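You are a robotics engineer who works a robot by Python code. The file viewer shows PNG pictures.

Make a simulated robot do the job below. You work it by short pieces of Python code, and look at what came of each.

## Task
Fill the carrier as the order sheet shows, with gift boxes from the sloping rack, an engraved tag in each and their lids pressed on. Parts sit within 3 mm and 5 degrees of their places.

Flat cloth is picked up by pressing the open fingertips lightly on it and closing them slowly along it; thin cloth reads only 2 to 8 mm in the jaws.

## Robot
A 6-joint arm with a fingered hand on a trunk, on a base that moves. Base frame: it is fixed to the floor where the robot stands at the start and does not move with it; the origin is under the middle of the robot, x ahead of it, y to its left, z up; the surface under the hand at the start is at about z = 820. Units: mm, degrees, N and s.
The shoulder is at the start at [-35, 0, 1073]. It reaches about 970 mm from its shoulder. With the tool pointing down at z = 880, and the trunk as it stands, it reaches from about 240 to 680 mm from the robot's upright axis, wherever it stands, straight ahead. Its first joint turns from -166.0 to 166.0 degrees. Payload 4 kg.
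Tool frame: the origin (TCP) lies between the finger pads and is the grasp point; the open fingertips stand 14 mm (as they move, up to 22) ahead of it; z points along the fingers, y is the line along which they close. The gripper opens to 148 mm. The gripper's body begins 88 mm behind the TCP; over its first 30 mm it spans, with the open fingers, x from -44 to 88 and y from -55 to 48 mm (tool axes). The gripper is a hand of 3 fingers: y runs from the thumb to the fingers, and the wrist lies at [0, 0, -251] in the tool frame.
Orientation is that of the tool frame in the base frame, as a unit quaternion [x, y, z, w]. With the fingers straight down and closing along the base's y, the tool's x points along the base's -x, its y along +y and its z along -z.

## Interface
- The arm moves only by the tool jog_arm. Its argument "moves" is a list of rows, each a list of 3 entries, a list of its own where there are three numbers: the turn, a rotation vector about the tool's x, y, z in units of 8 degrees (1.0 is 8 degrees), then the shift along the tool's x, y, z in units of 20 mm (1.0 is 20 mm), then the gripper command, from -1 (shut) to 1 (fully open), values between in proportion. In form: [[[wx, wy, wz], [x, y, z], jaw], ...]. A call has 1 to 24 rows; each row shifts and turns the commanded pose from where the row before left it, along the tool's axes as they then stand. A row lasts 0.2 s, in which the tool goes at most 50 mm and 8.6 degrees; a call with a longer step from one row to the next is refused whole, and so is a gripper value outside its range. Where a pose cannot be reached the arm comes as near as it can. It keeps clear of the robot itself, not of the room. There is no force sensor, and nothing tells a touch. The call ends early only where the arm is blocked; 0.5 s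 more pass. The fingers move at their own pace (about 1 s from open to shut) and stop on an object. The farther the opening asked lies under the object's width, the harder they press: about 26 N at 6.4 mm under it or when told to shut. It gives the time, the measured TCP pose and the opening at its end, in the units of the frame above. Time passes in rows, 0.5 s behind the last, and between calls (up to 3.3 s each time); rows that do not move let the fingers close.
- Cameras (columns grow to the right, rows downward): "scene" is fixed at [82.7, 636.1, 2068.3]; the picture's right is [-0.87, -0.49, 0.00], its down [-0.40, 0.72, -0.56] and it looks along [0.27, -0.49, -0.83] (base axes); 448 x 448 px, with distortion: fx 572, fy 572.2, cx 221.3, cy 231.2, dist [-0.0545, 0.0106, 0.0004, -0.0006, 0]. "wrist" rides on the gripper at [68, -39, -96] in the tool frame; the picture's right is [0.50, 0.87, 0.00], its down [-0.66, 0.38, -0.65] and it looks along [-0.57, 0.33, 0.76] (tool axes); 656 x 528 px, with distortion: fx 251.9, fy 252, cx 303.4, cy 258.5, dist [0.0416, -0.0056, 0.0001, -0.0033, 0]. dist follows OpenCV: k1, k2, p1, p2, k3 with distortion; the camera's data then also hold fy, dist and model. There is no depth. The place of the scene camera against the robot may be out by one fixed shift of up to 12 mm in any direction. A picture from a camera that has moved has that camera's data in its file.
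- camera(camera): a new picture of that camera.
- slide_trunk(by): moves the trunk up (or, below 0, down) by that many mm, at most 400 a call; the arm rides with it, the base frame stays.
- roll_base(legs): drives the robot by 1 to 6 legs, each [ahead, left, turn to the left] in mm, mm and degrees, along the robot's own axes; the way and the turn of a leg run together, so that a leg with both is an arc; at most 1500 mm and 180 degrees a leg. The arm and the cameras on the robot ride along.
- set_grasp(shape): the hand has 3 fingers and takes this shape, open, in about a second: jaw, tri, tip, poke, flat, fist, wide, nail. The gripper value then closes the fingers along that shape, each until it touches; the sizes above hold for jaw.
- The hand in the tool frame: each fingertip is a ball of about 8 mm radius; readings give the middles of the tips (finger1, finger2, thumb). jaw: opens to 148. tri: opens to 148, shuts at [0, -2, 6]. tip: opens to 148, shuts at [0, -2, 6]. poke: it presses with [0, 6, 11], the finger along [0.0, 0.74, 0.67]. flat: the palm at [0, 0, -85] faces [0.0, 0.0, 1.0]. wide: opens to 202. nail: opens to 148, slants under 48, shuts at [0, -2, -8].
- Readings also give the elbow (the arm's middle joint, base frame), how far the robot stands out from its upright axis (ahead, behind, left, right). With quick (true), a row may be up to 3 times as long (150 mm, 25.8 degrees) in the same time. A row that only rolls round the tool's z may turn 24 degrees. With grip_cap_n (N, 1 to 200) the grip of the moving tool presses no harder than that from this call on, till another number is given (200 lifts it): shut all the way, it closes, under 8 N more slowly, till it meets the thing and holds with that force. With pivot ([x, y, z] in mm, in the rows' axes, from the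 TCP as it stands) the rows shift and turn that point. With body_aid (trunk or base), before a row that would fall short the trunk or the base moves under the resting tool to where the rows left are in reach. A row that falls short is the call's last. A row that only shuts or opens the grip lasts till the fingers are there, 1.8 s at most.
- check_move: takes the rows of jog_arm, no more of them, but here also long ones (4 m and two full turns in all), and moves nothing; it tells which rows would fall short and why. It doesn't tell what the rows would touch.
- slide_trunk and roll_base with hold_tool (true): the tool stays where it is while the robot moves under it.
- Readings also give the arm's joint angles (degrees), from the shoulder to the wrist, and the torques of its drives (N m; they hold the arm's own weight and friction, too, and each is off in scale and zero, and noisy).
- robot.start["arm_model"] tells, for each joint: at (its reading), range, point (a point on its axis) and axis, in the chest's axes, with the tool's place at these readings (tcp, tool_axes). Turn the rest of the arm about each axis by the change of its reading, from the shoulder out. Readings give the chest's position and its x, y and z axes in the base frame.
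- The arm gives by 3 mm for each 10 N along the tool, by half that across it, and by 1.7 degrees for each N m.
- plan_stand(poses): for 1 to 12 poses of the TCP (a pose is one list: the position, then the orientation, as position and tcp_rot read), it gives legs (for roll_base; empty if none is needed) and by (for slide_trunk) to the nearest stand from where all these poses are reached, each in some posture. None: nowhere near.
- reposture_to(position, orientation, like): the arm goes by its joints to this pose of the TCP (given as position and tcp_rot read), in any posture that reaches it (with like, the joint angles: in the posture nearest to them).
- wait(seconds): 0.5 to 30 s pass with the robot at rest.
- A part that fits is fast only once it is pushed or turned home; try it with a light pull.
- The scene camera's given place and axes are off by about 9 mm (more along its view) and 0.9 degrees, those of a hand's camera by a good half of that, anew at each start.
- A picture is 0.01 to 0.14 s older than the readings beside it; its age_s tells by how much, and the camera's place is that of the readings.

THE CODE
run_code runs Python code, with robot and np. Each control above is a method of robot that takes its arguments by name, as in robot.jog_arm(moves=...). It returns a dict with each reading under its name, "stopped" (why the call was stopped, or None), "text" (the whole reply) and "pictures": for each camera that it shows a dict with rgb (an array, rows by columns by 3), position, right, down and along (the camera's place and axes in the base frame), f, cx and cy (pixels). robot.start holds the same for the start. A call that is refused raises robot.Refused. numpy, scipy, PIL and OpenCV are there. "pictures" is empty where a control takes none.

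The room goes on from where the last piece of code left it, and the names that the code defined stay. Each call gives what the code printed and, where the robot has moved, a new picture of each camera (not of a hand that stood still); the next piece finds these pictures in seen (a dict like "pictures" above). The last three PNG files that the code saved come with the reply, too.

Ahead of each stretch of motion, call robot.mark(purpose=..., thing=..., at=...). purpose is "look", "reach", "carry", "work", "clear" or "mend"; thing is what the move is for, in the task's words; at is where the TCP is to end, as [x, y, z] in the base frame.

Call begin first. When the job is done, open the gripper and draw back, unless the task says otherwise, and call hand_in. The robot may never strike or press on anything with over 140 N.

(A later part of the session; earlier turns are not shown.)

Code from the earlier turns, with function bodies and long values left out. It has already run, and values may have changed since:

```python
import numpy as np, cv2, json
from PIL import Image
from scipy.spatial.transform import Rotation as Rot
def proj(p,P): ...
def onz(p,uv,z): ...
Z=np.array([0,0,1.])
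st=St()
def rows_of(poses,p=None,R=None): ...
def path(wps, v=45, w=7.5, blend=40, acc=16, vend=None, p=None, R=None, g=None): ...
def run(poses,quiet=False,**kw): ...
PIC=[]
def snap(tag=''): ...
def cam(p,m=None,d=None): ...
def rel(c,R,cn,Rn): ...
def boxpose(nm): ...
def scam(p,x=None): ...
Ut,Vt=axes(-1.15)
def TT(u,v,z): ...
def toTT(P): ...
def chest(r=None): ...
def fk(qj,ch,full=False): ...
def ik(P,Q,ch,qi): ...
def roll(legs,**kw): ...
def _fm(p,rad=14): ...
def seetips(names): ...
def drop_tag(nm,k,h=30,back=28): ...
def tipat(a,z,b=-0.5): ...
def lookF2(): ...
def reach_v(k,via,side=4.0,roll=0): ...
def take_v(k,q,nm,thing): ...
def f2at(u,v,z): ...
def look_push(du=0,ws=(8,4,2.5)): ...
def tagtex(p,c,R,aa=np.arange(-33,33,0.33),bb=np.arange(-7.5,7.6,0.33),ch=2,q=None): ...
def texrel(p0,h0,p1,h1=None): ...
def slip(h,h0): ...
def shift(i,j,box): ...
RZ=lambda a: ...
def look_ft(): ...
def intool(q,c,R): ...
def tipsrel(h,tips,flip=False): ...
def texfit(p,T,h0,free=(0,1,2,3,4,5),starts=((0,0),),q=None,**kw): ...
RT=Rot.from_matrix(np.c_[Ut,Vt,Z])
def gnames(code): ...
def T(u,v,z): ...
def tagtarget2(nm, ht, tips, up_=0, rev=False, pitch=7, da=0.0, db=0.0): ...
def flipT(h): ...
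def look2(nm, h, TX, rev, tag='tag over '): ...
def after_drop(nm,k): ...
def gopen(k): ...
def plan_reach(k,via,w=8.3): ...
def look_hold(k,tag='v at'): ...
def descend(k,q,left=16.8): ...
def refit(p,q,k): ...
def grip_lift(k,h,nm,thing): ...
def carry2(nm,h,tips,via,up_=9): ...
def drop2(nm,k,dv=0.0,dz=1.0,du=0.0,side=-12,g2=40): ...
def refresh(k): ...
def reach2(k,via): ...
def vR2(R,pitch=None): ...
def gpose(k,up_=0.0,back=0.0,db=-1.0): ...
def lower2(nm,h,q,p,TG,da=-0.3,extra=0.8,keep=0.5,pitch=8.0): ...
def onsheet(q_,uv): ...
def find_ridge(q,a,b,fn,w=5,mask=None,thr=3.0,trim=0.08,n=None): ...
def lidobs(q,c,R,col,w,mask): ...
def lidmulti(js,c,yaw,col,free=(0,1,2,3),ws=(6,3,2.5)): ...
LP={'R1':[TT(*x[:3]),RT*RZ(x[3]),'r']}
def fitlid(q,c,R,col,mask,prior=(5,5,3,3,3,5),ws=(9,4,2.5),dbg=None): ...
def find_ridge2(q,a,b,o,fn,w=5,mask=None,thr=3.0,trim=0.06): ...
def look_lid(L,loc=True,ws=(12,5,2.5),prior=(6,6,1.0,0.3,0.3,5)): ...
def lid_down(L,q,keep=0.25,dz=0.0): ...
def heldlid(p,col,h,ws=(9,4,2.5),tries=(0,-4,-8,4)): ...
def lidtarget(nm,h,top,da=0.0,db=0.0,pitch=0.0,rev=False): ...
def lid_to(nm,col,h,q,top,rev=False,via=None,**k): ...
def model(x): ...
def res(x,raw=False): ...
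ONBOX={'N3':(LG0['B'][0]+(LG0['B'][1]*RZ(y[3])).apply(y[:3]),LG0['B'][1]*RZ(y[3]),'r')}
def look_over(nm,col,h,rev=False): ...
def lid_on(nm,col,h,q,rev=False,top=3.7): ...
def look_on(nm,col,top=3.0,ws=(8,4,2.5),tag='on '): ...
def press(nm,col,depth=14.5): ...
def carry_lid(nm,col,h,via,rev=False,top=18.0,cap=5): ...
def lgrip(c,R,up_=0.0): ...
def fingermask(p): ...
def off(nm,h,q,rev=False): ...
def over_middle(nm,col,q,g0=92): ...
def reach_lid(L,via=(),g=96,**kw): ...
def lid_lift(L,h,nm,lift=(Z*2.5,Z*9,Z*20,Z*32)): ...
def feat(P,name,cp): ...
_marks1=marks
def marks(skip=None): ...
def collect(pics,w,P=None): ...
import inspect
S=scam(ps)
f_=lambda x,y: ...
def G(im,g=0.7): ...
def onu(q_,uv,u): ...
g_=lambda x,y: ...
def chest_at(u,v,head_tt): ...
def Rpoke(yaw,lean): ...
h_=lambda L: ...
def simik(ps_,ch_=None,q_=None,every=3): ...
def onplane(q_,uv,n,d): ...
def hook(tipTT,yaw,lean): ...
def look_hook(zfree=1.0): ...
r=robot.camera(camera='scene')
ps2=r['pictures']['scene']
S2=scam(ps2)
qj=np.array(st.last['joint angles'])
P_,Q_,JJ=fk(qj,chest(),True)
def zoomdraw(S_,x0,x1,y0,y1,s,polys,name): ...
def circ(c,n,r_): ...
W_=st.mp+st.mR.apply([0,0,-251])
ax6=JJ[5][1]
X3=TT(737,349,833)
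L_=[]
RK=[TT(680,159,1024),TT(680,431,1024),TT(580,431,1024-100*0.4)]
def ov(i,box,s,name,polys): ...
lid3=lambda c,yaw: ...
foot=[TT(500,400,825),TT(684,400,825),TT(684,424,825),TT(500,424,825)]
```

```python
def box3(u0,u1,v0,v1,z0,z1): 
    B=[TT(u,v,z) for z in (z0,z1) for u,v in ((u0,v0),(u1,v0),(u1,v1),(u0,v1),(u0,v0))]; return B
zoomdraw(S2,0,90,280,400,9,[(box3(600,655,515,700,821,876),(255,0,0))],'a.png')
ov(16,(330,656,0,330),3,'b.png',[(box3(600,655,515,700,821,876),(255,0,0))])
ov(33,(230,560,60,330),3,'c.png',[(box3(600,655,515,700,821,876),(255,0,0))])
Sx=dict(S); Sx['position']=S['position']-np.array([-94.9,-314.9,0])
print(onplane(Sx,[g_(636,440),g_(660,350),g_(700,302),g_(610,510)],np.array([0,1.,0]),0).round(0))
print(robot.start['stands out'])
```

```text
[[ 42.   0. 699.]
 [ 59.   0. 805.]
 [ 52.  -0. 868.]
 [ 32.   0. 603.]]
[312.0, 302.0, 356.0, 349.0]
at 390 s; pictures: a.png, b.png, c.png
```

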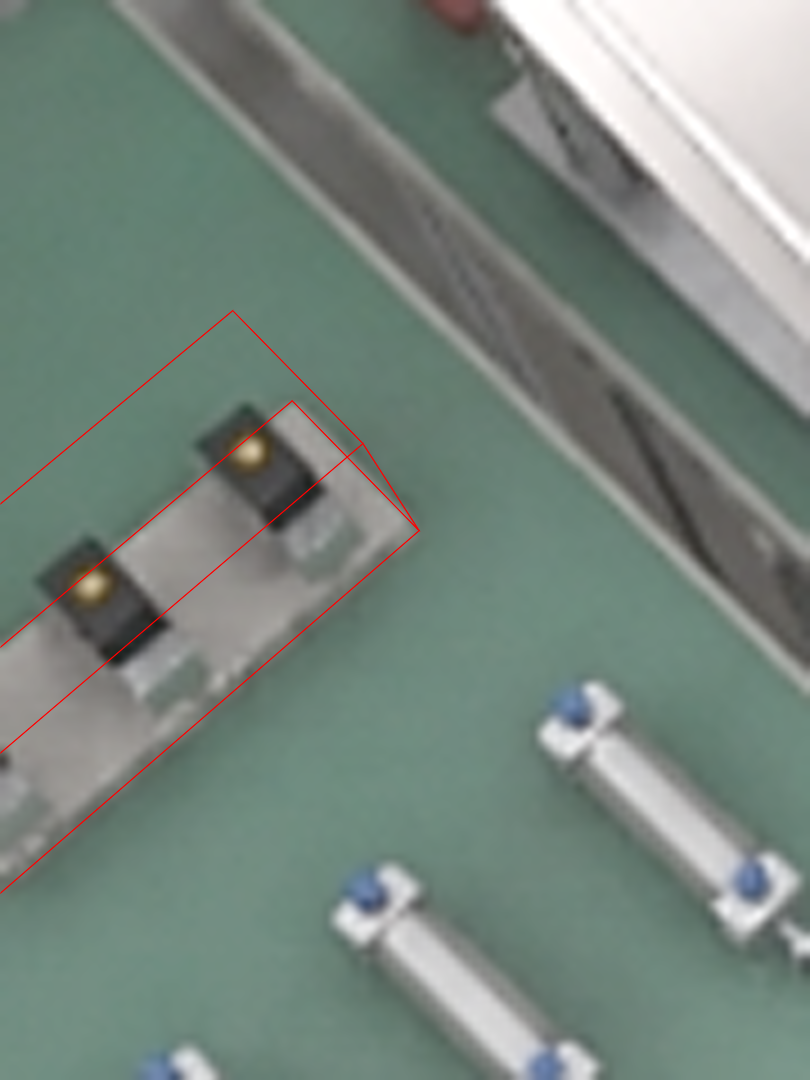

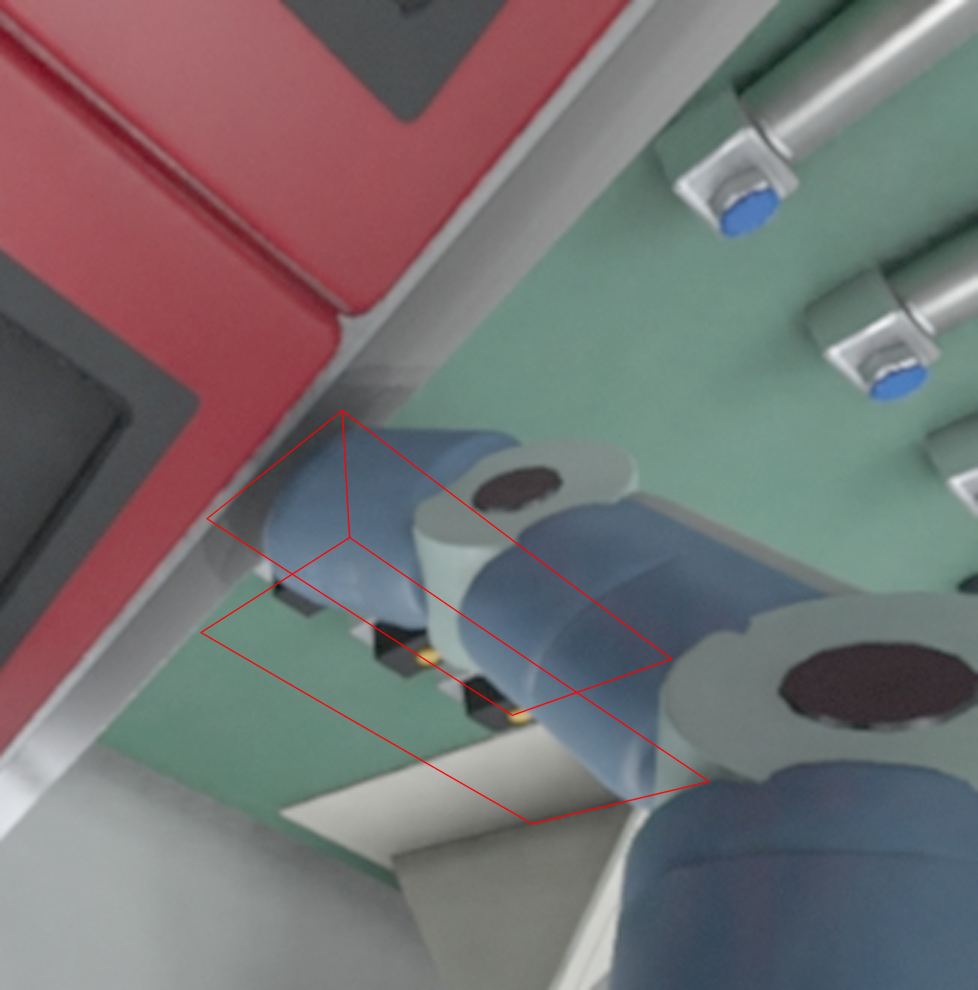

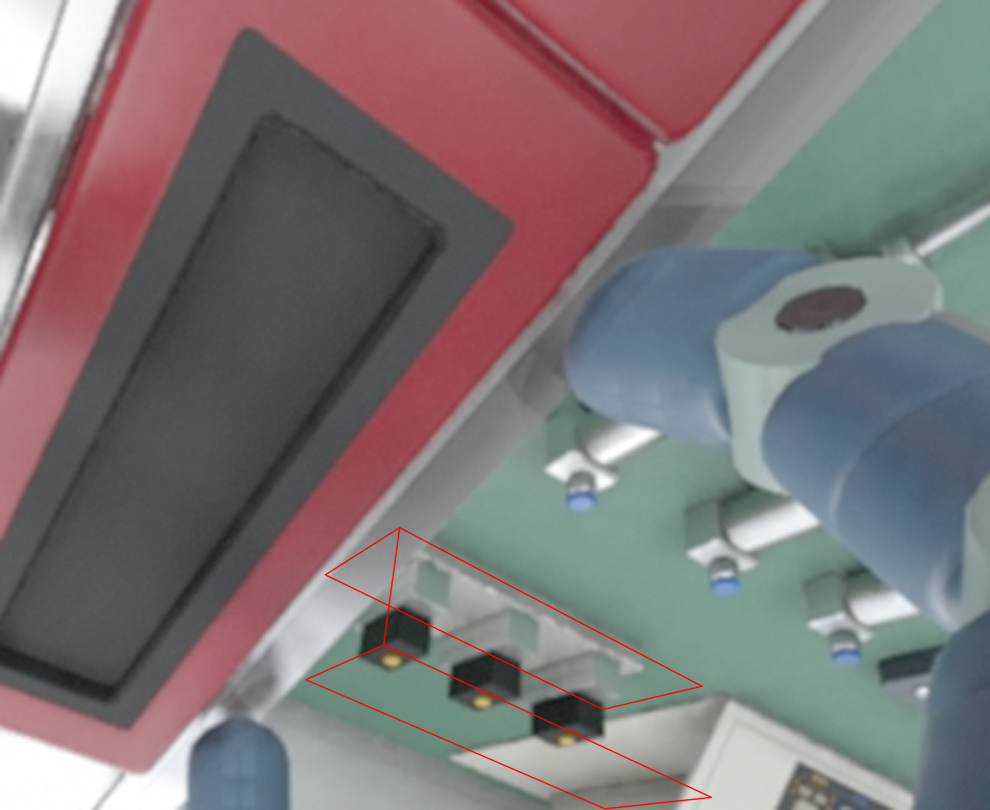

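```python
SL=np.tan(np.radians(22))
try: print('rack slope',RACK if 'RACK' in globals() else None)
except Exception as e: pass
def dbox(P,lo,hi):
    d=np.maximum(np.array(lo)-P,P-np.array(hi)); return np.linalg.norm(np.maximum(d,0),axis=1)+np.minimum(d.max(1),0)
def obst(P):
    a=np.radians(22); s_=(P[:,0]-680)*np.cos(a)+(P[:,2]-1024)*np.sin(a); n_=-(P[:,0]-680)*np.sin(a)+(P[:,2]-1024)*np.cos(a)
    return dict(rack=dbox(np.c_[s_,P[:,1],n_],(-490,159,-8),(0,433,5)),post=dbox(P,(630,400,821),(657,424,1005)),foot=dbox(P,(230,399,800),(685,425,825)),wall=809.5-P[:,0],
      sill=dbox(P,(775,-346,1091),(830,1500,1131)),sens=dbox(P,(600,515,800),(655,700,865)),sheet=np.maximum((606+(P[:,2]-821)*0.577-P[:,0])*0.866,np.maximum(P[:,1]-150,P[:,2]-1087)),
      nsheet=dbox(P,(600,715,821),(809,1100,1087)))
def handpts(P_,R_,g,JJ,lid=None):
    r_=(g+16)/2; out=[]
    for an in (30,150,270):
        e=np.array([np.cos(np.radians(an)),np.sin(np.radians(an)),0]); k1=np.interp(r_,[24,50,56,82],[40.3,61.7,67,82]); k2=np.interp(r_,[24,50,56,82],[52.5,66,68.3,78])
        C=[e*r_+[0,0,6],e*k1+[0,0,-12],e*k2+[0,0,-46],e*38+[0,0,-92]]
        for a,b in zip(C[:-1],C[1:]): out+=[(x,9,'finger') for x in np.linspace(a,b,5)]
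    t=np.linspace(0,2*np.pi,24,endpoint=False)
    for z_,rr in ((-88,48),(-105,48),(-122,48),(-136,44),(-150,30),(-165,30),(-181,30),(-195,30)): out+=[(np.array([rr*np.cos(x),rr*np.sin(x),z_]),0,'palm' if rr>31 else 'ring') for x in t]
    out+=[(np.array([x,y,z_]),0,'cam') for x in (50,88) for y in (-58,-20) for z_ in (-85,-105,-130)]
    pts=np.array([P_+R_.apply(o[0]) for o in out]); rad=[o[1] for o in out]; nm=[o[2] for o in out]
    W=P_+R_.apply([0,0,-251]); a6=JJ[5][1]/np.linalg.norm(JJ[5][1]); zz=R_.apply([0,0,1]); f6=np.cross(a6,zz); ex=[]
    ex+=[(W+a6*s1*30+f6*s2*29+zz*h1,0,'bracket') for s1 in (-1,0,1) for s2 in (-1,1) for h1 in (30,45,55,65)]
    ex+=[(W+a6*s1*36+35*(f6*np.cos(x)+zz*np.sin(x)),0,'wrist') for s1 in (-1,1) for x in t]
    E=JJ[3][0]; ex+=[(W+(E-W)*k,42,'forearm') for k in np.linspace(0.12,1,10)]
    if lid is not None: ex+=[(P_+R_.apply(lid[0]+lid[1].apply([a,b,c_])),0,'lid') for a in (-66,0,66) for b in (-30,30) for c_ in (0,-12)]
    return toTT(np.vstack([pts,[e[0] for e in ex]])),np.array(rad+[e[1] for e in ex]),nm+[e[2] for e in ex]
def clear(ps_,ch_=None,q_=None,lid=None,every=1):
    ch_=ch_ or chest(); q_=np.array(st.last['joint angles']) if q_ is None else np.array(q_,float)
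    for i,(P_,R_,g) in enumerate(ps_):
        q_,e=ik(P_,R_,ch_,q_); JJ=fk(q_,ch_,True)[2]; pts,rad,nm=handpts(P_,R_,g if lid is None else 86,JJ,lid); o=[]
        for k,d in obst(pts).items():
            d=d-rad; j=d.argmin()
            if d[j]<25: o.append((round(float(d[j])),k,nm[j]))
        if i%every==0 or i==len(ps_)-1: print(i,toTT(P_).round(0),'J4',round(q_[3]),'J7',round(q_[6]),round(e,1),sorted(o))
    return q_
ch0=chest(); b0=np.array(st.last['robot x, y, heading'])
for ub,vb in ((115,165),(85,200)):
    ch_=chest_at(ub,vb,0)
    WIN=[(TT(645,535,920),Rpoke(90,3),28),(TT(700,497,878),Rpoke(90,3),50),(TT(721,462,862),Rpoke(90,1),80,20),(TT(724,420,857),Rpoke(90,0),94,16),(TT(724,345,855),Rpoke(90,0),94,16)]
    ps_=path(WIN,v=35,blend=20,p=TT(570,545,1030),R=Rpoke(90,0),g=28); clear(ps_+[(TT(724,345,835),Rpoke(90,0),94)],ch_,[-30,50,0,50,0,65,-140])
```

```text
rack slope None
0 [ 577.  544. 1019.] J4 63 J7 -139 0.0 []
1 [593. 542. 996.] J4 62 J7 -140 0.0 []
2 [613. 539. 967.] J4 60 J7 -141 0.0 []
3 [632. 537. 939.] J4 58 J7 -142 0.0 [(17, 'rack', 'cam')]
4 [654. 528. 913.] J4 55 J7 -144 0.0 [(7, 'rack', 'cam'), (21, 'post', 'cam')]
5 [678. 512. 895.] J4 50 J7 -146 0.0 [(11, 'rack', 'cam'), (16, 'sens', 'finger')]
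6 [698. 497. 880.] J4 46 J7 -149 0.0 [(16, 'post', 'finger'), (19, 'sens', 'finger'), (21, 'rack', 'palm')]
7 [709. 482. 871.] J4 43 J7 -151 0.0 [(12, 'post', 'finger'), (14, 'rack', 'palm'), (23, 'sens', 'finger')]
8 [717. 466. 865.] J4 41 J7 -153 0.0 [(15, 'rack', 'ring'), (16, 'sill', 'wrist'), (18, 'post', 'finger'), (20, 'wall', 'finger')]
9 [722. 450. 861.] J4 42 J7 -154 0.0 [(10, 'sill', 'wrist'), (12, 'rack', 'ring'), (14, 'wall', 'finger'), (22, 'post', 'palm'), (23, 'foot', 'finger')]
10 [723. 435. 859.] J4 44 J7 -156 0.0 [(7, 'sill', 'wrist'), (11, 'rack', 'ring'), (11, 'wall', 'finger'), (19, 'post', 'palm'), (23, 'foot', 'finger')]
11 [724. 419. 857.] J4 46 J7 -157 0.0 [(5, 'sill', 'wrist'), (9, 'wall', 'finger'), (12, 'rack', 'ring'), (18, 'post', 'palm')]
12 [724. 403. 857.] J4 49 J7 -158 0.0 [(5, 'sill', 'wrist'), (9, 'wall', 'finger'), (12, 'rack', 'ring'), (19, 'post', 'palm')]
13 [724. 387. 856.] J4 51 J7 -160 0.0 [(6, 'sill', 'wrist'), (9, 'wall', 'finger'), (12, 'rack', 'ring'), (20, 'foot', 'finger'), (21, 'post', 'palm')]
14 [724. 371. 856.] J4 54 J7 -161 0.0 [(6, 'sill', 'wrist'), (9, 'wall', 'finger'), (12, 'rack', 'ring'), (18, 'foot', 'finger'), (25, 'post', 'finger')]
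15 [724. 356. 855.] J4 56 J7 -162 0.0 [(7, 'sill', 'wrist'), (9, 'wall', 'finger'), (12, 'rack', 'ring'), (18, 'foot', 'finger'), (24, 'post', 'finger')]
16 [724. 345. 855.] J4 57 J7 -163 0.0 [(7, 'sill', 'wrist'), (9, 'wall', 'finger'), (12, 'rack', 'ring'), (18, 'foot', 'finger'), (24, 'post', 'finger')]
17 [724. 345. 835.] J4 57 J7 -163 0.0 [(5, 'foot', 'finger'), (6, 'rack', 'bracket'), (8, 'sill', 'wrist'), (9, 'wall', 'finger'), (24, 'post', 'finger')]
0 [ 577.  544. 1019.] J4 61 J7 -144 0.0 []
1 [593. 542. 996.] J4 60 J7 -145 0.0 []
2 [613. 539. 967.] J4 58 J7 -146 0.0 []
3 [632. 537. 939.] J4 55 J7 -146 0.0 [(17, 'rack', 'cam')]
4 [654. 528. 913.] J4 51 J7 -148 0.0 [(7, 'rack', 'cam'), (21, 'post', 'cam')]
5 [678. 512. 895.] J4 46 J7 -151 0.0 [(11, 'rack', 'cam'), (16, 'sens', 'finger')]
6 [698. 497. 880.] J4 39 J7 -153 0.0 [(16, 'post', 'finger'), (19, 'sens', 'finger'), (21, 'rack', 'palm')]
7 [709. 482. 871.] J4 35 J7 -155 0.0 [(12, 'post', 'finger'), (14, 'rack', 'palm'), (23, 'sens', 'finger')]
8 [717. 466. 865.] J4 31 J7 -157 0.0 [(15, 'rack', 'ring'), (17, 'sill', 'wrist'), (18, 'post', 'finger'), (20, 'wall', 'finger')]
9 [722. 450. 861.] J4 30 J7 -159 0.0 [(11, 'sill', 'wrist'), (12, 'rack', 'ring'), (14, 'wall', 'finger'), (22, 'post', 'palm'), (23, 'foot', 'finger')]
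10 [723. 435. 859.] J4 33 J7 -160 0.0 [(8, 'sill', 'wrist'), (11, 'rack', 'ring'), (11, 'wall', 'finger'), (19, 'post', 'palm'), (23, 'foot', 'finger')]
11 [724. 419. 857.] J4 36 J7 -161 0.0 [(7, 'sill', 'wrist'), (9, 'wall', 'finger'), (12, 'rack', 'ring'), (18, 'post', 'palm')]
12 [724. 403. 857.] J4 38 J7 -162 0.0 [(7, 'sill', 'wrist'), (9, 'wall', 'finger'), (12, 'rack', 'ring'), (19, 'post', 'palm')]
13 [724. 387. 856.] J4 41 J7 -164 0.0 [(7, 'sill', 'wrist'), (9, 'wall', 'finger'), (12, 'rack', 'ring'), (20, 'foot', 'finger'), (21, 'post', 'palm')]
14 [724. 371. 856.] J4 44 J7 -165 0.0 [(8, 'sill', 'wrist'), (9, 'wall', 'finger'), (12, 'rack', 'ring'), (18, 'foot', 'finger'), (25, 'post', 'finger')]
15 [724. 356. 855.] J4 46 J7 -166 0.0 [(8, 'sill', 'wrist'), (9, 'wall', 'finger'), (12, 'rack', 'ring'), (18, 'foot', 'finger'), (24, 'post', 'finger')]
16 [724. 345. 855.] J4 47 J7 -167 0.0 [(9, 'sill', 'wrist'), (9, 'wall', 'finger'), (12, 'rack', 'ring'), (18, 'foot', 'finger'), (24, 'post', 'finger')]
17 [724. 345. 835.] J4 47 J7 -167 0.0 [(5, 'foot', 'finger'), (7, 'rack', 'bracket'), (9, 'wall', 'finger'), (10, 'sill', 'wrist'), (24, 'post', 'finger')]
at 390 s; pictures: none, as the robot has not moved
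```

```python
robot.mark(purpose='reach',thing='red lid',at=TT(723,345,835).round().tolist())
ps_=path([(st.p+Z*35,Rpoke(8,0),28),(TT(459,9,1012),Rpoke(96,0),28)],v=35,w=8.3,blend=25); clear(ps_,every=3)
print(robot.check_move(moves=rows_of(ps_))['text'])
run(ps_,True)
b=np.array(st.last['robot x, y, heading']); bT=toTT([b[0],b[1],0])[:2]; hd=b[2]+13.65; print(bT,hd)
d1=np.array([40,165])-bT; a_=np.radians(hd/2); l1=np.array([[np.cos(a_),np.sin(a_)],[-np.sin(a_),np.cos(a_)]])@d1; print(l1)
r=roll([[float(l1[0]),float(l1[1]),float(-hd)],[60,15,0]]); print(toTT([*r['robot x, y, heading'][:2],0]),r['robot x, y, heading'][2]+13.65,toTT(st.mp-st.p))
p=snap('left stand')
```

```text
0 [491. -19. 881.] J4 70 J7 -51 0.0 []
3 [485. -13. 925.] J4 69 J7 -73 0.0 []
6 [476.  -6. 955.] J4 67 J7 -96 0.0 []
9 [467.   2. 985.] J4 66 J7 -119 0.0 []
12 [ 459.    9. 1012.] J4 64 J7 -140 0.0 []
every row is in reach
fingertips at the last pose, as now bent (base frame): [[435.0, -114.0, 1004.0], [440.0, -76.0, 1004.0], [472.0, -100.0, 1003.0]]
[  31.33330319 -407.00122127] 6.15
[ 39.338145   570.71272906]
stopped in leg 2: the robot was blocked; the commanded pose is now the measured one [125.3 146.8 -13.7] [61.3, 164.0, 1077.1] [536.0, 302.0, 430.0, 260.0]
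t 401.0 stop stopped in leg 2: the robot was blocked; the commanded pose is now the measured one uvz [ 565.8  535.4 1010.4] err [-0.5  7.3 -1.6] [-0.32  0.04  0.04] w 27.2 tips [[19.2, 10.6, 5.9], [-18.7, 11.0, 5.8], [-0.3, -21.4, 4.9]] q [-38.6, 35.7, 0.0, 62.4, -6.5, 74.6, -139.7] tq [-2.17, -20.51, 0.09, -7.26, 0.11, 0.06, -0.01]
[ 87.1175912  172.22327166   0.        ] -0.049999999999998934 [-2.22984572  7.00522777 -1.6       ]
at 401 s; pictures: scene, wrist
```

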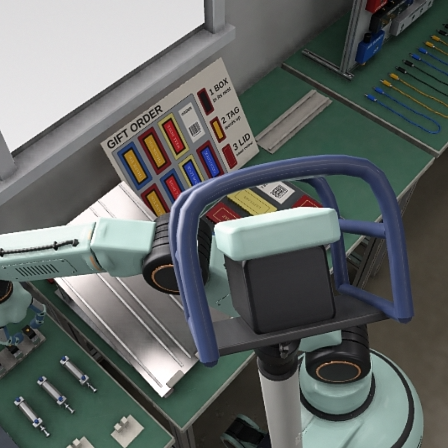

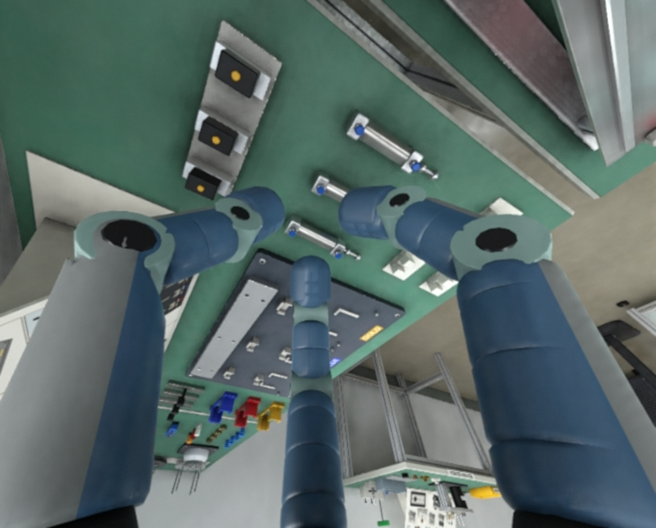

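```python
print(r['text']); st.p,st.R=st.mp.copy(),st.mR
r=robot.camera(camera='scene'); ps3=r['pictures']['scene']
d=np.abs(ps3['rgb'].astype(float)-ps2['rgb'].astype(float)).max(2)
Image.fromarray(cv2.resize(np.clip(d*4,0,255).astype(np.uint8),None,fx=2.5,fy=2.5,interpolation=cv2.INTER_NEAREST)).save('a.png')
S3=scam(ps3); b=np.array(st.last['robot x, y, heading']); B_=np.array([b[0],b[1],0])
zoomdraw(S3,120,448,250,448,4,[([TT(207,v,821) for v in np.linspace(-300,449,10)],(255,0,0)),(circ(B_-Ut*64+Z*800,Z,150),(0,255,0)),(circ(B_-Ut*64+Z*700,Z,170),(255,255,0))],'b.png')
Image.fromarray(cv2.resize(G(p['rgb']),None,fx=2,fy=2,interpolation=cv2.INTER_CUBIC)).save('c.png')
```

```text
t: 401.0
position: [668.3, 400.2, 1010.4]
tcp_rot: [-0.617, 0.787, -0.002, -0.002]
grip_width: 27.2
shape: jaw
fingertips: [[19.2, 10.6, 5.9], [-18.7, 11.0, 5.8], [-0.3, -21.4, 4.9]]
joint angles: [-38.6, 35.7, 0.0, 62.4, -6.5, 74.6, -139.7]
joint torques: [-2.17, -20.51, 0.09, -7.26, 0.11, 0.06, -0.01]
elbow: [359.6, 251.1, 1317.5]
trunk travel left (down, up): [-225.0, 92.0]
robot x, y, heading: [125.3, 146.8, -13.7]
stands out: [536.0, 302.0, 430.0, 260.0]
chest position: [61.3, 164.0, 1077.1]
chest axes: [[0.9583, -0.2302, -0.1694], [0.2336, 0.9723, 0.0003], [0.1647, -0.0399, 0.9855]]
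stopped in leg 2: the robot was blocked; the commanded pose is now the measured one
at 401 s; pictures: a.png, b.png, c.png
```

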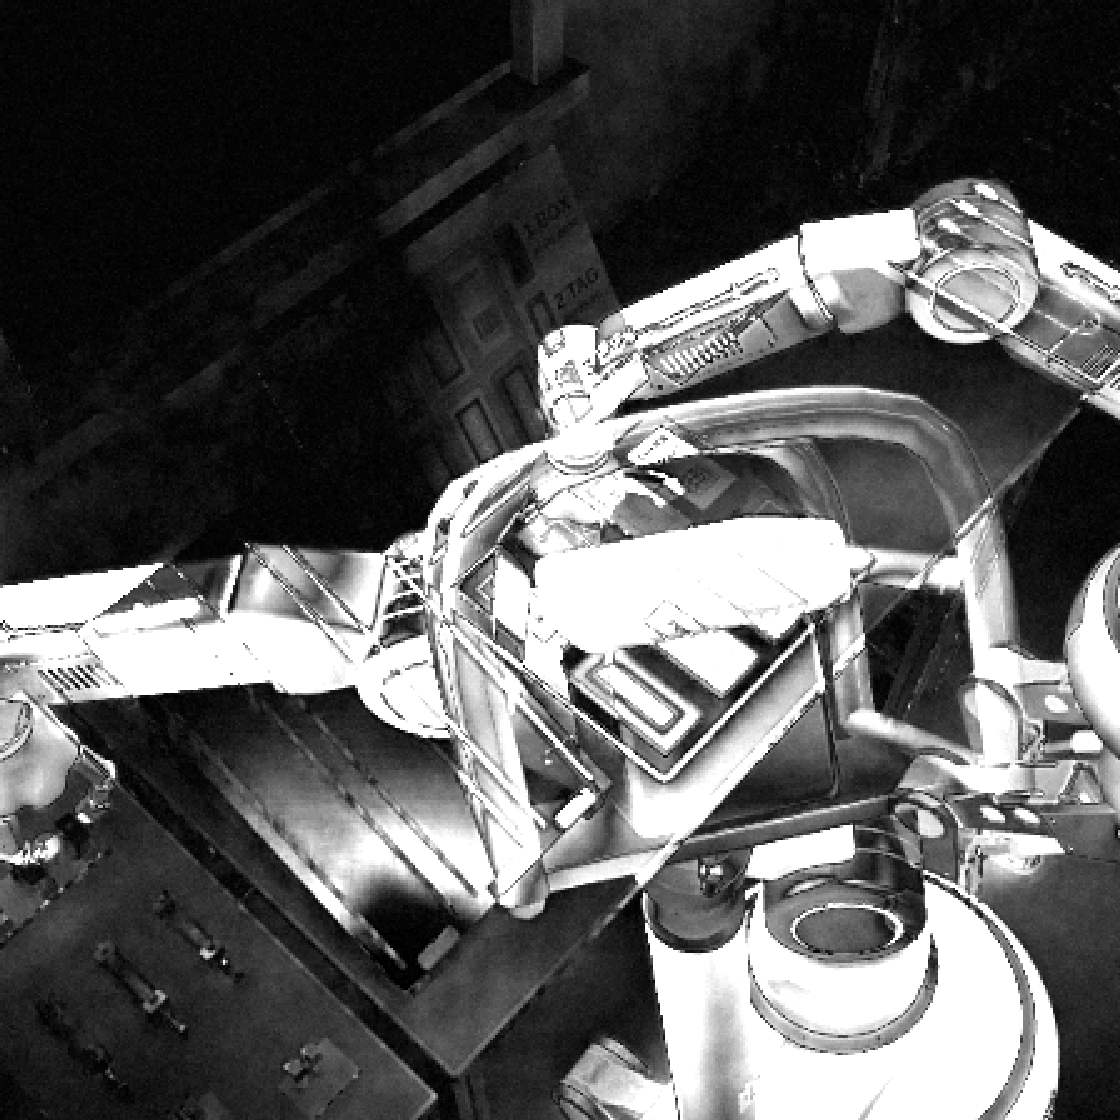

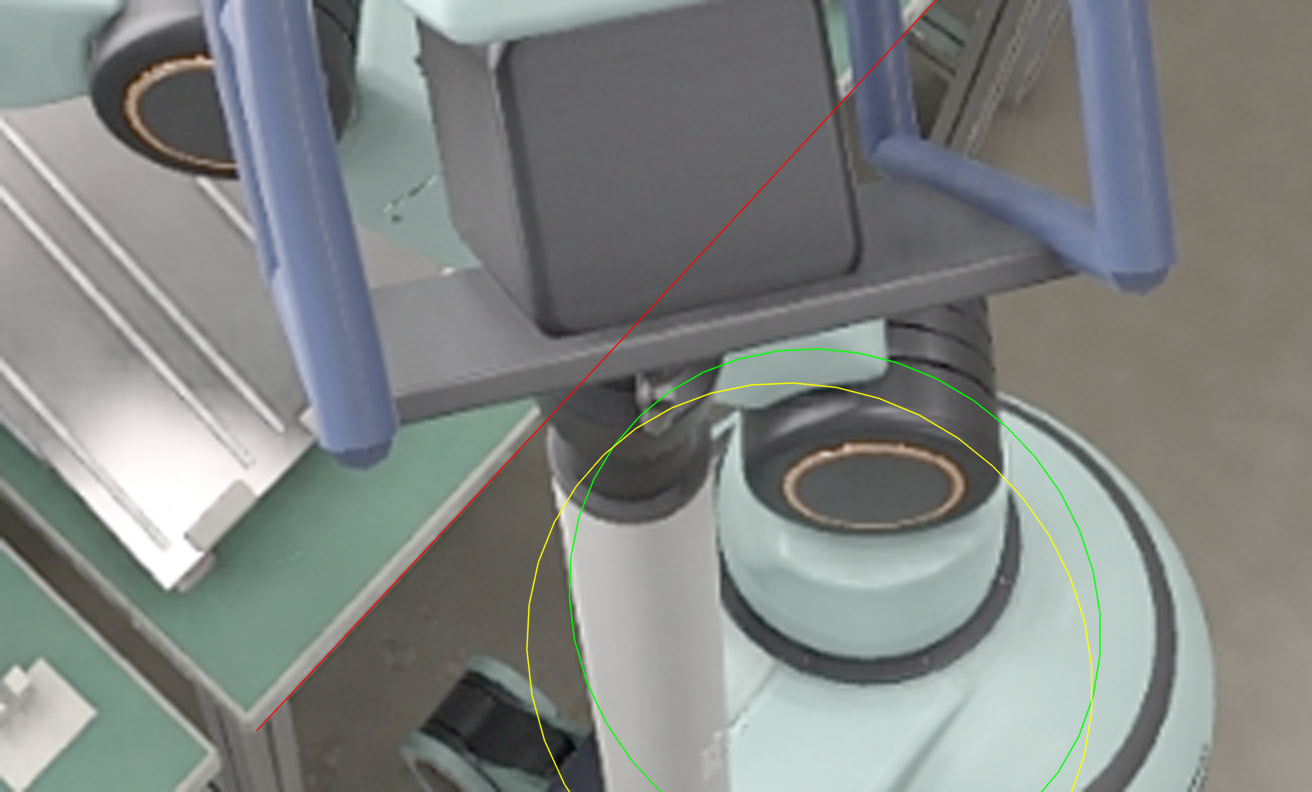

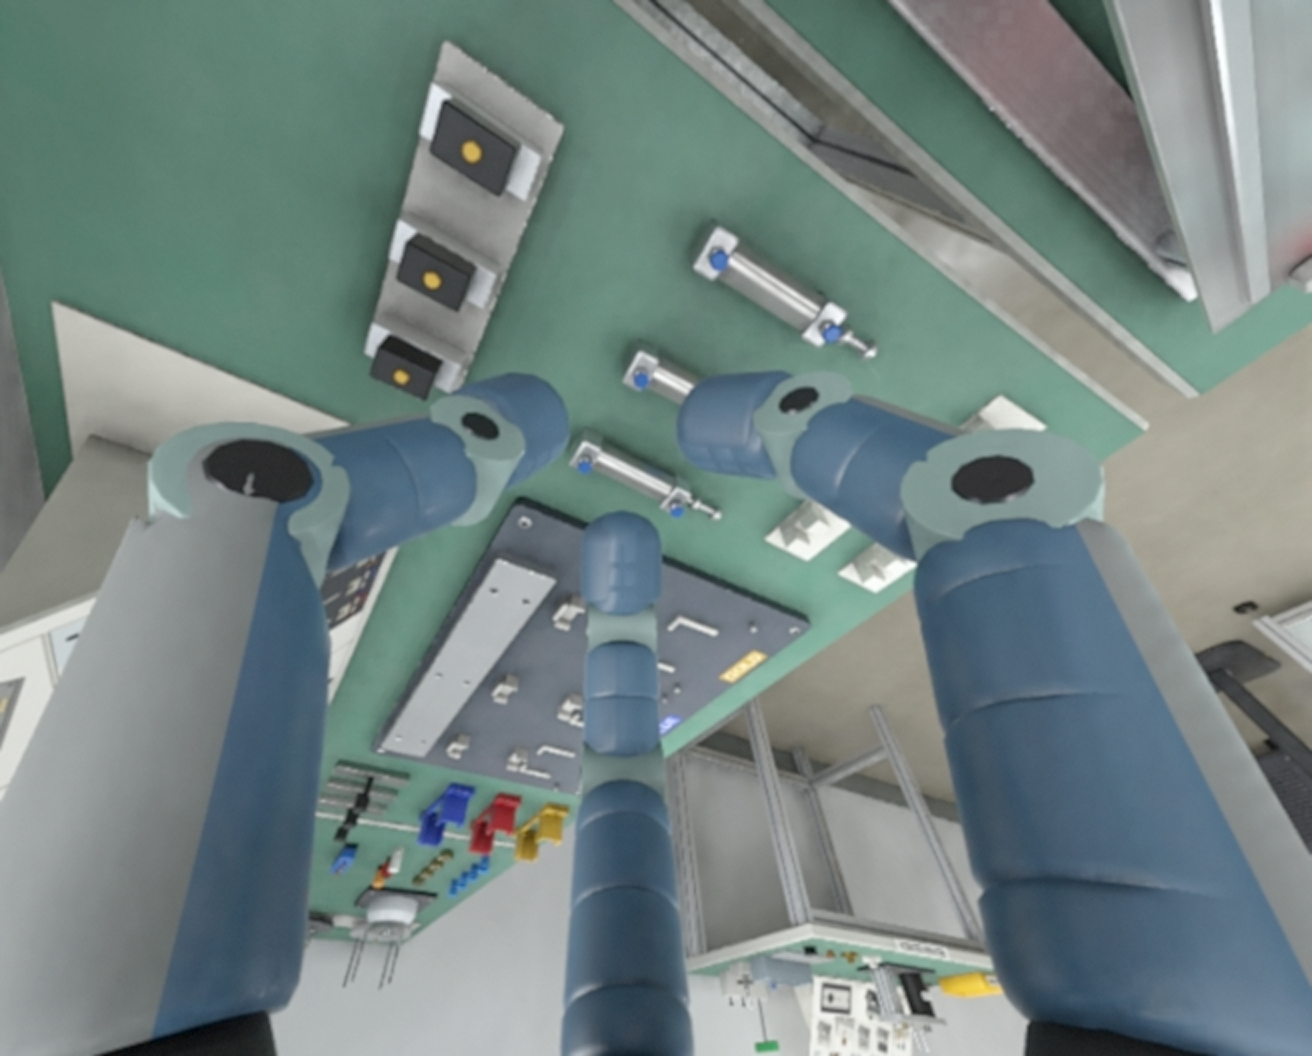

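```python
q=cam(p); print(toTT(q['position']))
print('sens base',[toTT(x).round(1) for x in onz(q,h_([(445,42),(563,127)]),825)],'scene',[toTT(x).round(1) for x in onz(S2,np.array([[293/9-.5,280+401/9-.5],[418/9-.5,280+530/9-.5]]),825)])
print('table corner',[toTT(x).round(1) for x in onz(q,h_([(1198,396),(1147,428),(750,2),(612,2)]),821)])
print('scene corner',[toTT(x).round(1) for x in onz(S2,np.array([[60+735/6-.5,330+592/6-.5],[60+685/6-.5,330+652/6-.5]]),821)])
print('foot',[toTT(x).round(1) for x in onz(q,h_([(892,2),(1190,300)]),825)])
print('back edge',[toTT(x).round(1) for x in onz(q,h_([(2,275),(42,495)]),821)],'nsheet',[toTT(x).round(1) for x in onz(q,h_([(53,303)]),822)])
def Rlean(yaw,lean,az):  # wrist leans toward the shoulder
    ax=TT(np.sin(np.radians(az)),-np.cos(np.radians(az)),0); return Rot.from_rotvec(ax*lean,degrees=True)*Rpoke(yaw,0)
print(toTT(Rlean(90,10,20).apply([0,0,-1])))
def wp_(u,v,z,lean,g,sp=None,yaw=90):   # (u,v) is where the hand's axis crosses z=1022
    R_=Rlean(yaw,lean,20); zz=R_.apply([0,0,1]); P_=TT(u,v,1022)+zz*((z-1022)/zz[2]); return (P_,R_,g) if sp is None else (P_,R_,g,sp)
WIN=[wp_(640,545,925,4,28),wp_(690,500,880,8,28,25),wp_(714,462,862,7,28,16),wp_(722,430,857,4,40,14),wp_(722,395,856,0.5,80,14),wp_(722,345,855,0,94,14)]
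ps_=path(WIN,v=35,blend=15); clear(ps_+[(TT(722,345,835),Rpoke(90,0),94)])
```

```text
[ 590.27089799  489.81663912 1097.38664851]
sens base [array([647. , 515.9, 825. ]), array([596.8, 515.6, 825. ])] scene [array([652.5, 515.3, 825. ]), array([598.2, 515.4, 825. ])]
table corner [array([217.1, 446.4, 821. ]), array([218.4, 471.7, 821. ]), array([551.4, 448.3, 821. ]), array([596.7, 474.1, 821. ])]
scene corner [array([215.7, 445.3, 821. ]), array([214. , 472.5, 821. ])]
foot [array([505.9, 423.2, 825. ]), array([287.6, 422.7, 825. ])]
back edge [array([807.6, 709.4, 821. ]), array([808.8, 870.1, 821. ])] nsheet [array([788. , 712.6, 822. ])]
[-0.16317591 -0.05939117  0.98480775]
0 [ 564.  547. 1002.] J4 61 J7 -140 0.0 []
1 [584. 547. 983.] J4 58 J7 -141 0.0 []
2 [608. 547. 960.] J4 54 J7 -143 0.0 []
3 [633. 547. 938.] J4 49 J7 -144 0.0 []
4 [653. 543. 920.] J4 45 J7 -146 0.0 [(19, 'rack', 'cam')]
5 [670. 532. 908.] J4 43 J7 -147 0.0 [(8, 'rack', 'cam')]
6 [687. 521. 895.] J4 41 J7 -149 0.0 [(12, 'rack', 'cam'), (24, 'sens', 'finger')]
7 [704. 509. 883.] J4 39 J7 -150 0.0 []
8 [714. 498. 876.] J4 37 J7 -152 0.0 [(19, 'rack', 'palm')]
9 [722. 486. 870.] J4 35 J7 -153 0.0 [(17, 'rack', 'palm')]
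10 [729. 474. 865.] J4 33 J7 -155 0.0 [(15, 'rack', 'ring')]
11 [732. 461. 861.] J4 32 J7 -156 0.0 [(10, 'rack', 'ring'), (21, 'wall', 'finger'), (22, 'sill', 'wrist'), (23, 'post', 'palm')]
12 [733. 448. 859.] J4 32 J7 -157 0.0 [(8, 'rack', 'ring'), (17, 'sill', 'wrist'), (19, 'wall', 'finger'), (21, 'post', 'palm')]
13 [732. 434. 857.] J4 32 J7 -158 0.0 [(9, 'rack', 'ring'), (14, 'sill', 'wrist'), (17, 'wall', 'finger'), (20, 'post', 'palm')]
14 [730. 421. 857.] J4 34 J7 -159 0.0 [(10, 'rack', 'ring'), (11, 'sill', 'wrist'), (15, 'wall', 'finger'), (19, 'post', 'palm')]
15 [726. 408. 856.] J4 35 J7 -160 0.0 [(10, 'rack', 'ring'), (10, 'sill', 'wrist'), (14, 'wall', 'finger'), (18, 'post', 'palm')]
16 [724. 395. 856.] J4 37 J7 -161 0.0 [(9, 'sill', 'wrist'), (10, 'rack', 'ring'), (12, 'wall', 'finger'), (18, 'post', 'palm'), (22, 'foot', 'finger')]
17 [723. 381. 856.] J4 40 J7 -162 0.0 [(9, 'sill', 'wrist'), (10, 'rack', 'ring'), (12, 'wall', 'finger'), (19, 'foot', 'finger'), (20, 'post', 'palm')]
18 [723. 368. 855.] J4 42 J7 -163 0.0 [(9, 'sill', 'wrist'), (10, 'rack', 'ring'), (11, 'wall', 'finger'), (18, 'foot', 'finger'), (23, 'post', 'finger')]
19 [722. 355. 855.] J4 44 J7 -164 0.0 [(10, 'rack', 'ring'), (10, 'sill', 'wrist'), (11, 'wall', 'finger'), (17, 'foot', 'finger'), (22, 'post', 'finger')]
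20 [722. 345. 855.] J4 45 J7 -165 0.0 [(10, 'rack', 'ring'), (10, 'sill', 'wrist'), (11, 'wall', 'finger'), (18, 'foot', 'finger'), (22, 'post', 'finger')]
21 [722. 345. 835.] J4 46 J7 -165 0.0 [(3, 'foot', 'finger'), (5, 'rack', 'bracket'), (11, 'sill', 'wrist'), (11, 'wall', 'finger'), (22, 'post', 'finger')]
at 401 s; pictures: none, as the robot has not moved
```

```python
WIN=[wp_(640,550,925,4,28),wp_(690,505,882,7,28,25),wp_(712,470,864,7,28,14)]
ps_=path(WIN,v=35,blend=15,vend=3); clear(ps_); t_=robot.check_move(moves=rows_of(ps_))['text']; print(t_); assert t_.startswith('every row')
run(ps_); p=snap('corner'); q=cam(p); print(toTT(q['t']).round(1),toTT(q['position']).round(1))
r=robot.camera(camera='scene'); S4=scam(r['pictures']['scene'])
ov(len(PIC)-1,(0,656,0,528),2,'a.png',[([TT(808.5,300,821),TT(808.5,900,821)],(255,255,0)),([TT(300,400,825),TT(684,400,825),TT(684,424,825),TT(300,424,825)],(0,255,255)),([TT(808.5,449,821),TT(215,449,821)],(255,255,0)),([TT(652,515,825),TT(598,515,825)],(255,0,0))])
zoomdraw(S4,0,120,190,330,8,[([TT(680,159,1024),TT(680,432,1024),TT(580,432,984)],(255,0,0))],'b.png')
```

```text
0 [ 564.  547. 1002.] J4 61 J7 -140 0.0 []
1 [584. 548. 983.] J4 58 J7 -141 0.0 []
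2 [608. 550. 960.] J4 53 J7 -143 0.0 []
3 [633. 551. 938.] J4 48 J7 -144 0.0 []
4 [653. 547. 920.] J4 43 J7 -145 0.0 [(24, 'rack', 'cam')]
5 [670. 536. 908.] J4 41 J7 -147 0.0 [(12, 'rack', 'cam')]
6 [687. 524. 896.] J4 39 J7 -149 0.0 [(13, 'rack', 'cam'), (24, 'sens', 'finger')]
7 [703. 512. 884.] J4 36 J7 -150 0.0 []
8 [711. 503. 878.] J4 34 J7 -152 0.0 [(23, 'rack', 'palm')]
9 [719. 493. 873.] J4 33 J7 -153 0.0 [(19, 'rack', 'palm')]
10 [726. 483. 867.] J4 32 J7 -154 0.0 [(20, 'rack', 'palm')]
11 [730. 477. 864.] J4 30 J7 -155 0.0 [(18, 'rack', 'ring'), (23, 'wall', 'finger')]
every row is in reach
fingertips at the last pose, as now bent (base frame): [[806.0, 276.0, 855.0], [815.0, 313.0, 857.0], [843.0, 286.0, 860.0]]
t 403.9 stop None uvz [737.7 462.8 863.1] err [-1.7  1.4 -0.9] [ 0.22  0.15 -0.16] w 27.2 tips [[19.2, 10.6, 5.9], [-18.7, 11.0, 5.8], [-0.3, -21.4, 4.9]] q [-24.5, 62.7, 0.0, 31.8, -4.6, 69.8, -154.5] tq [-1.99, -25.1, 0.19, -6.97, -0.08, -0.25, 0.04]
[727.3 476.8 863.5] [753.1 415.6 951.5]
at 404 s; pictures: scene, wrist, a.png, b.png
```

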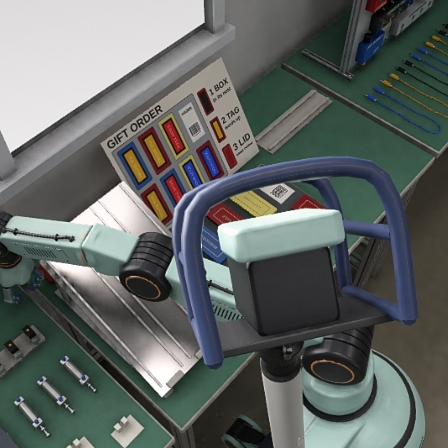

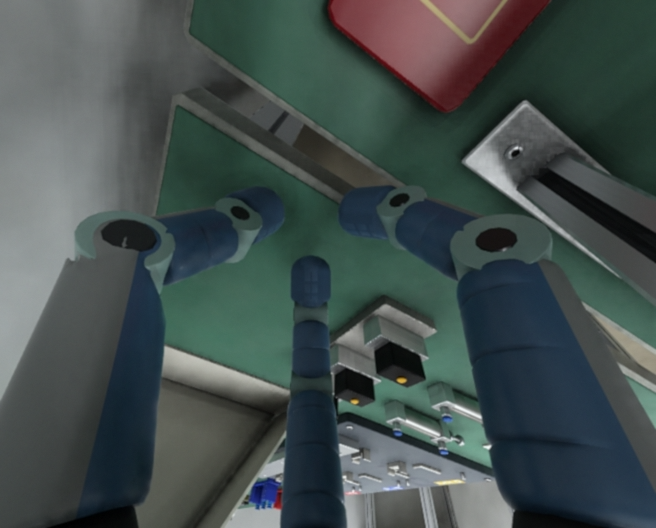

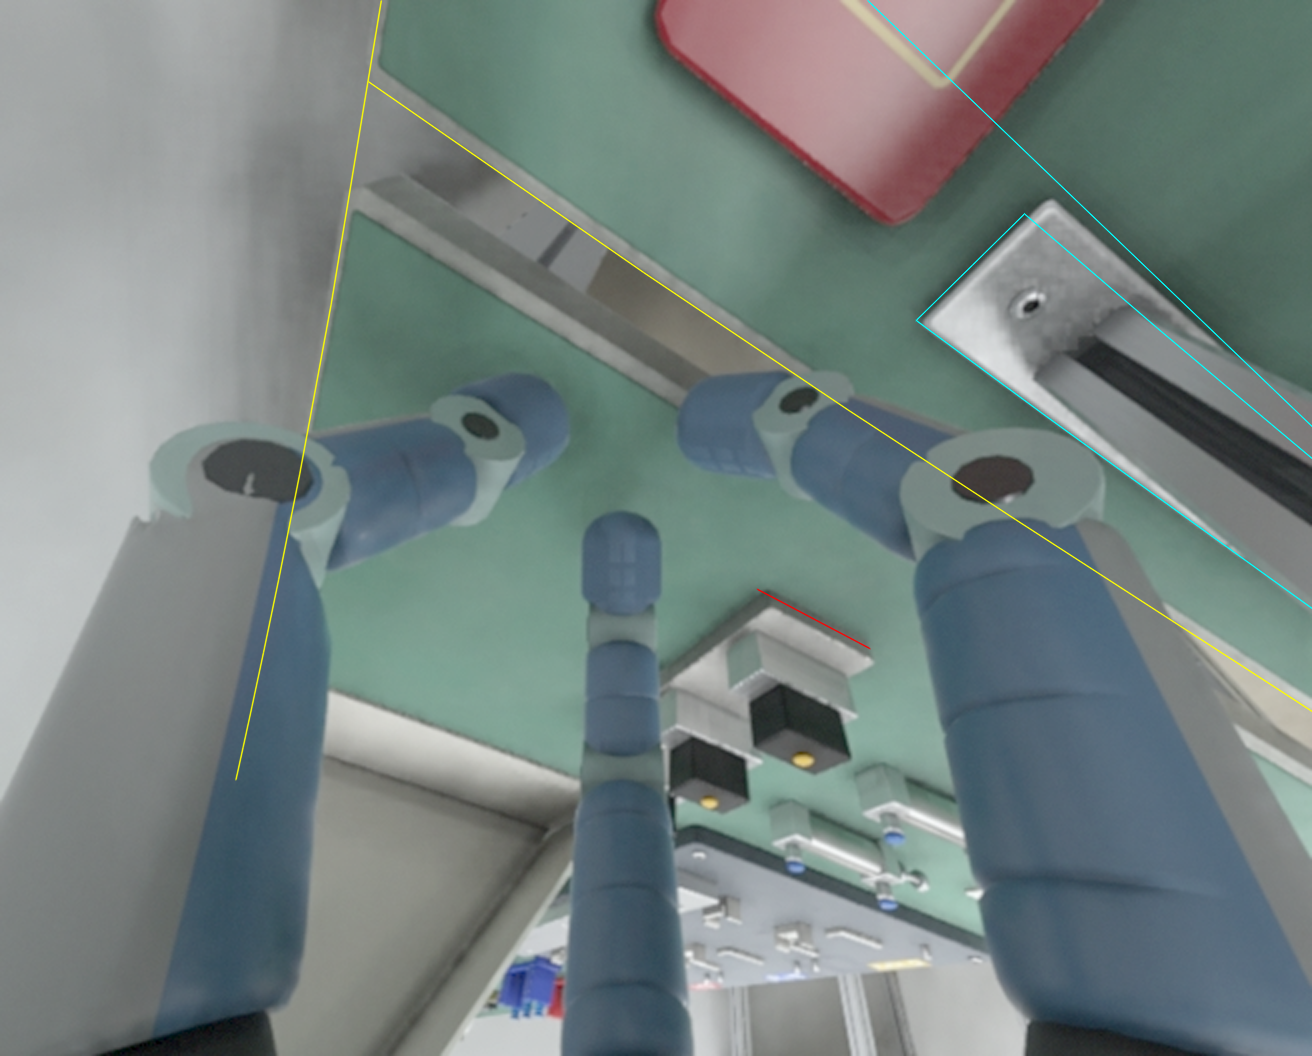

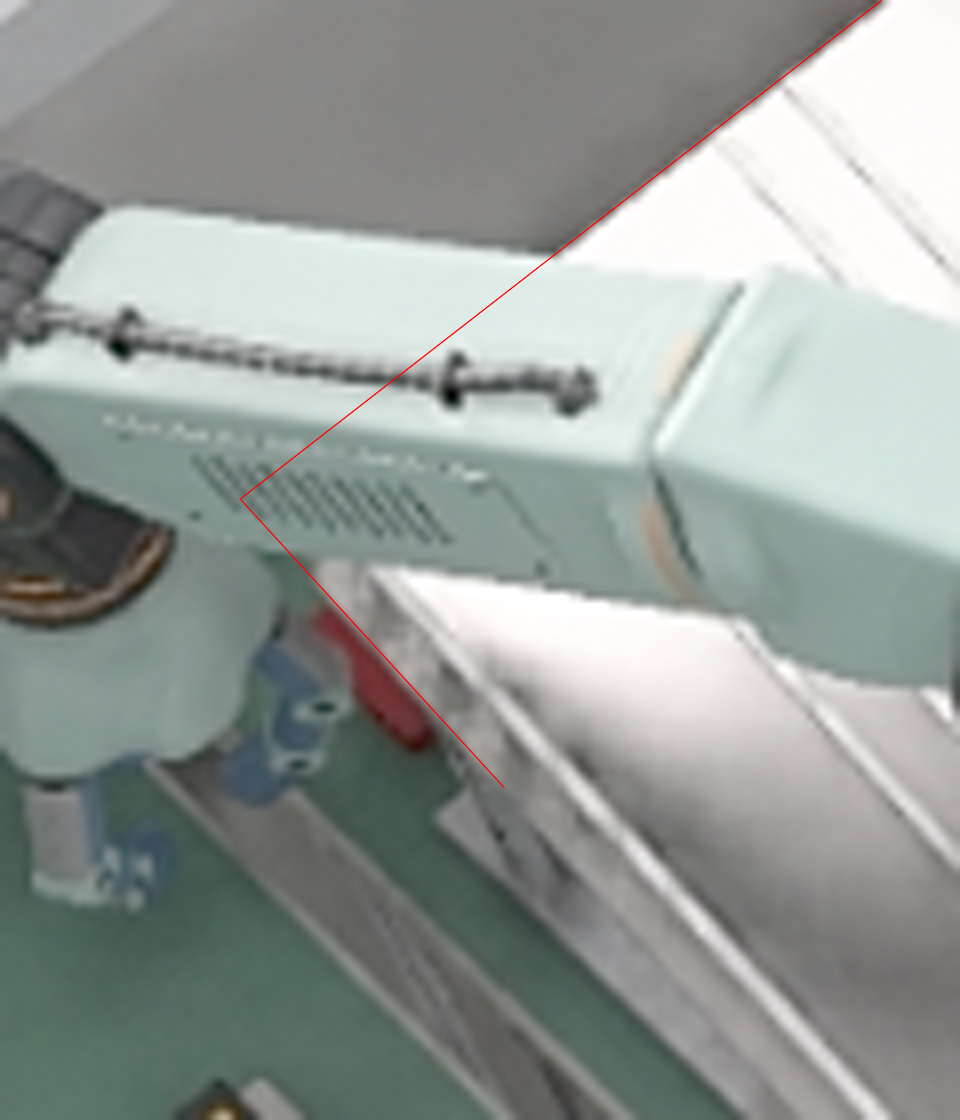

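```python
f3=lambda L,z:[toTT(x).round(1).tolist() for x in onz(q,h_(L),z)]
print('back outer',f3([(376,5),(366,70),(347,200),(305,430)],821),'inner',f3([(387,5),(379,65),(355,212)],821))
print('foot',f3([(1052,198),(921,321),(1170,303)],825),'post',f3([(1036,375),(1118,310)],825))
print('lid edges',f3([(690,72),(860,208),(960,170),(1095,8),(657,5)],829),'print corner',f3([(941,86),(848,2),(1010,2)],833))
c,R,info=fitlid(q,TT(737,349,833.1),RT*RZ(90),'r',_fm(p,12),prior=(6,6,0.5,0.2,0.2,4),ws=(12,5,2.5),dbg='a.png'); print(toTT(c).round(1),(RT.inv()*R).as_rotvec(degrees=True).round(1),info)
LP['R3']=[c,R,'r']
```

```text
back outer [[809.2, 437.3, 821.0], [809.2, 447.5, 821.0], [808.8, 472.8, 821.0], [809.2, 546.5, 821.0]] inner [[807.4, 436.2, 821.0], [807.0, 445.4, 821.0], [806.7, 474.3, 821.0]]
foot [[682.1, 396.0, 825.0], [682.9, 423.6, 825.0], [644.7, 396.0, 825.0]] post [[651.1, 418.8, 825.0], [651.5, 401.7, 825.0]]
lid edges [[753.5, 415.2, 829.0], [712.7, 414.8, 829.0], [702.1, 401.7, 829.0], [703.1, 378.9, 829.0], [763.1, 411.3, 829.0]] print corner [[716.3, 396.4, 833.0], [736.8, 396.7, 833.0], [715.9, 385.4, 833.0]]
[737.  349.1 833.1] [ 0.   0.  90.4] [(0, 5, 0.02)]
at 404 s; pictures: a.png
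```

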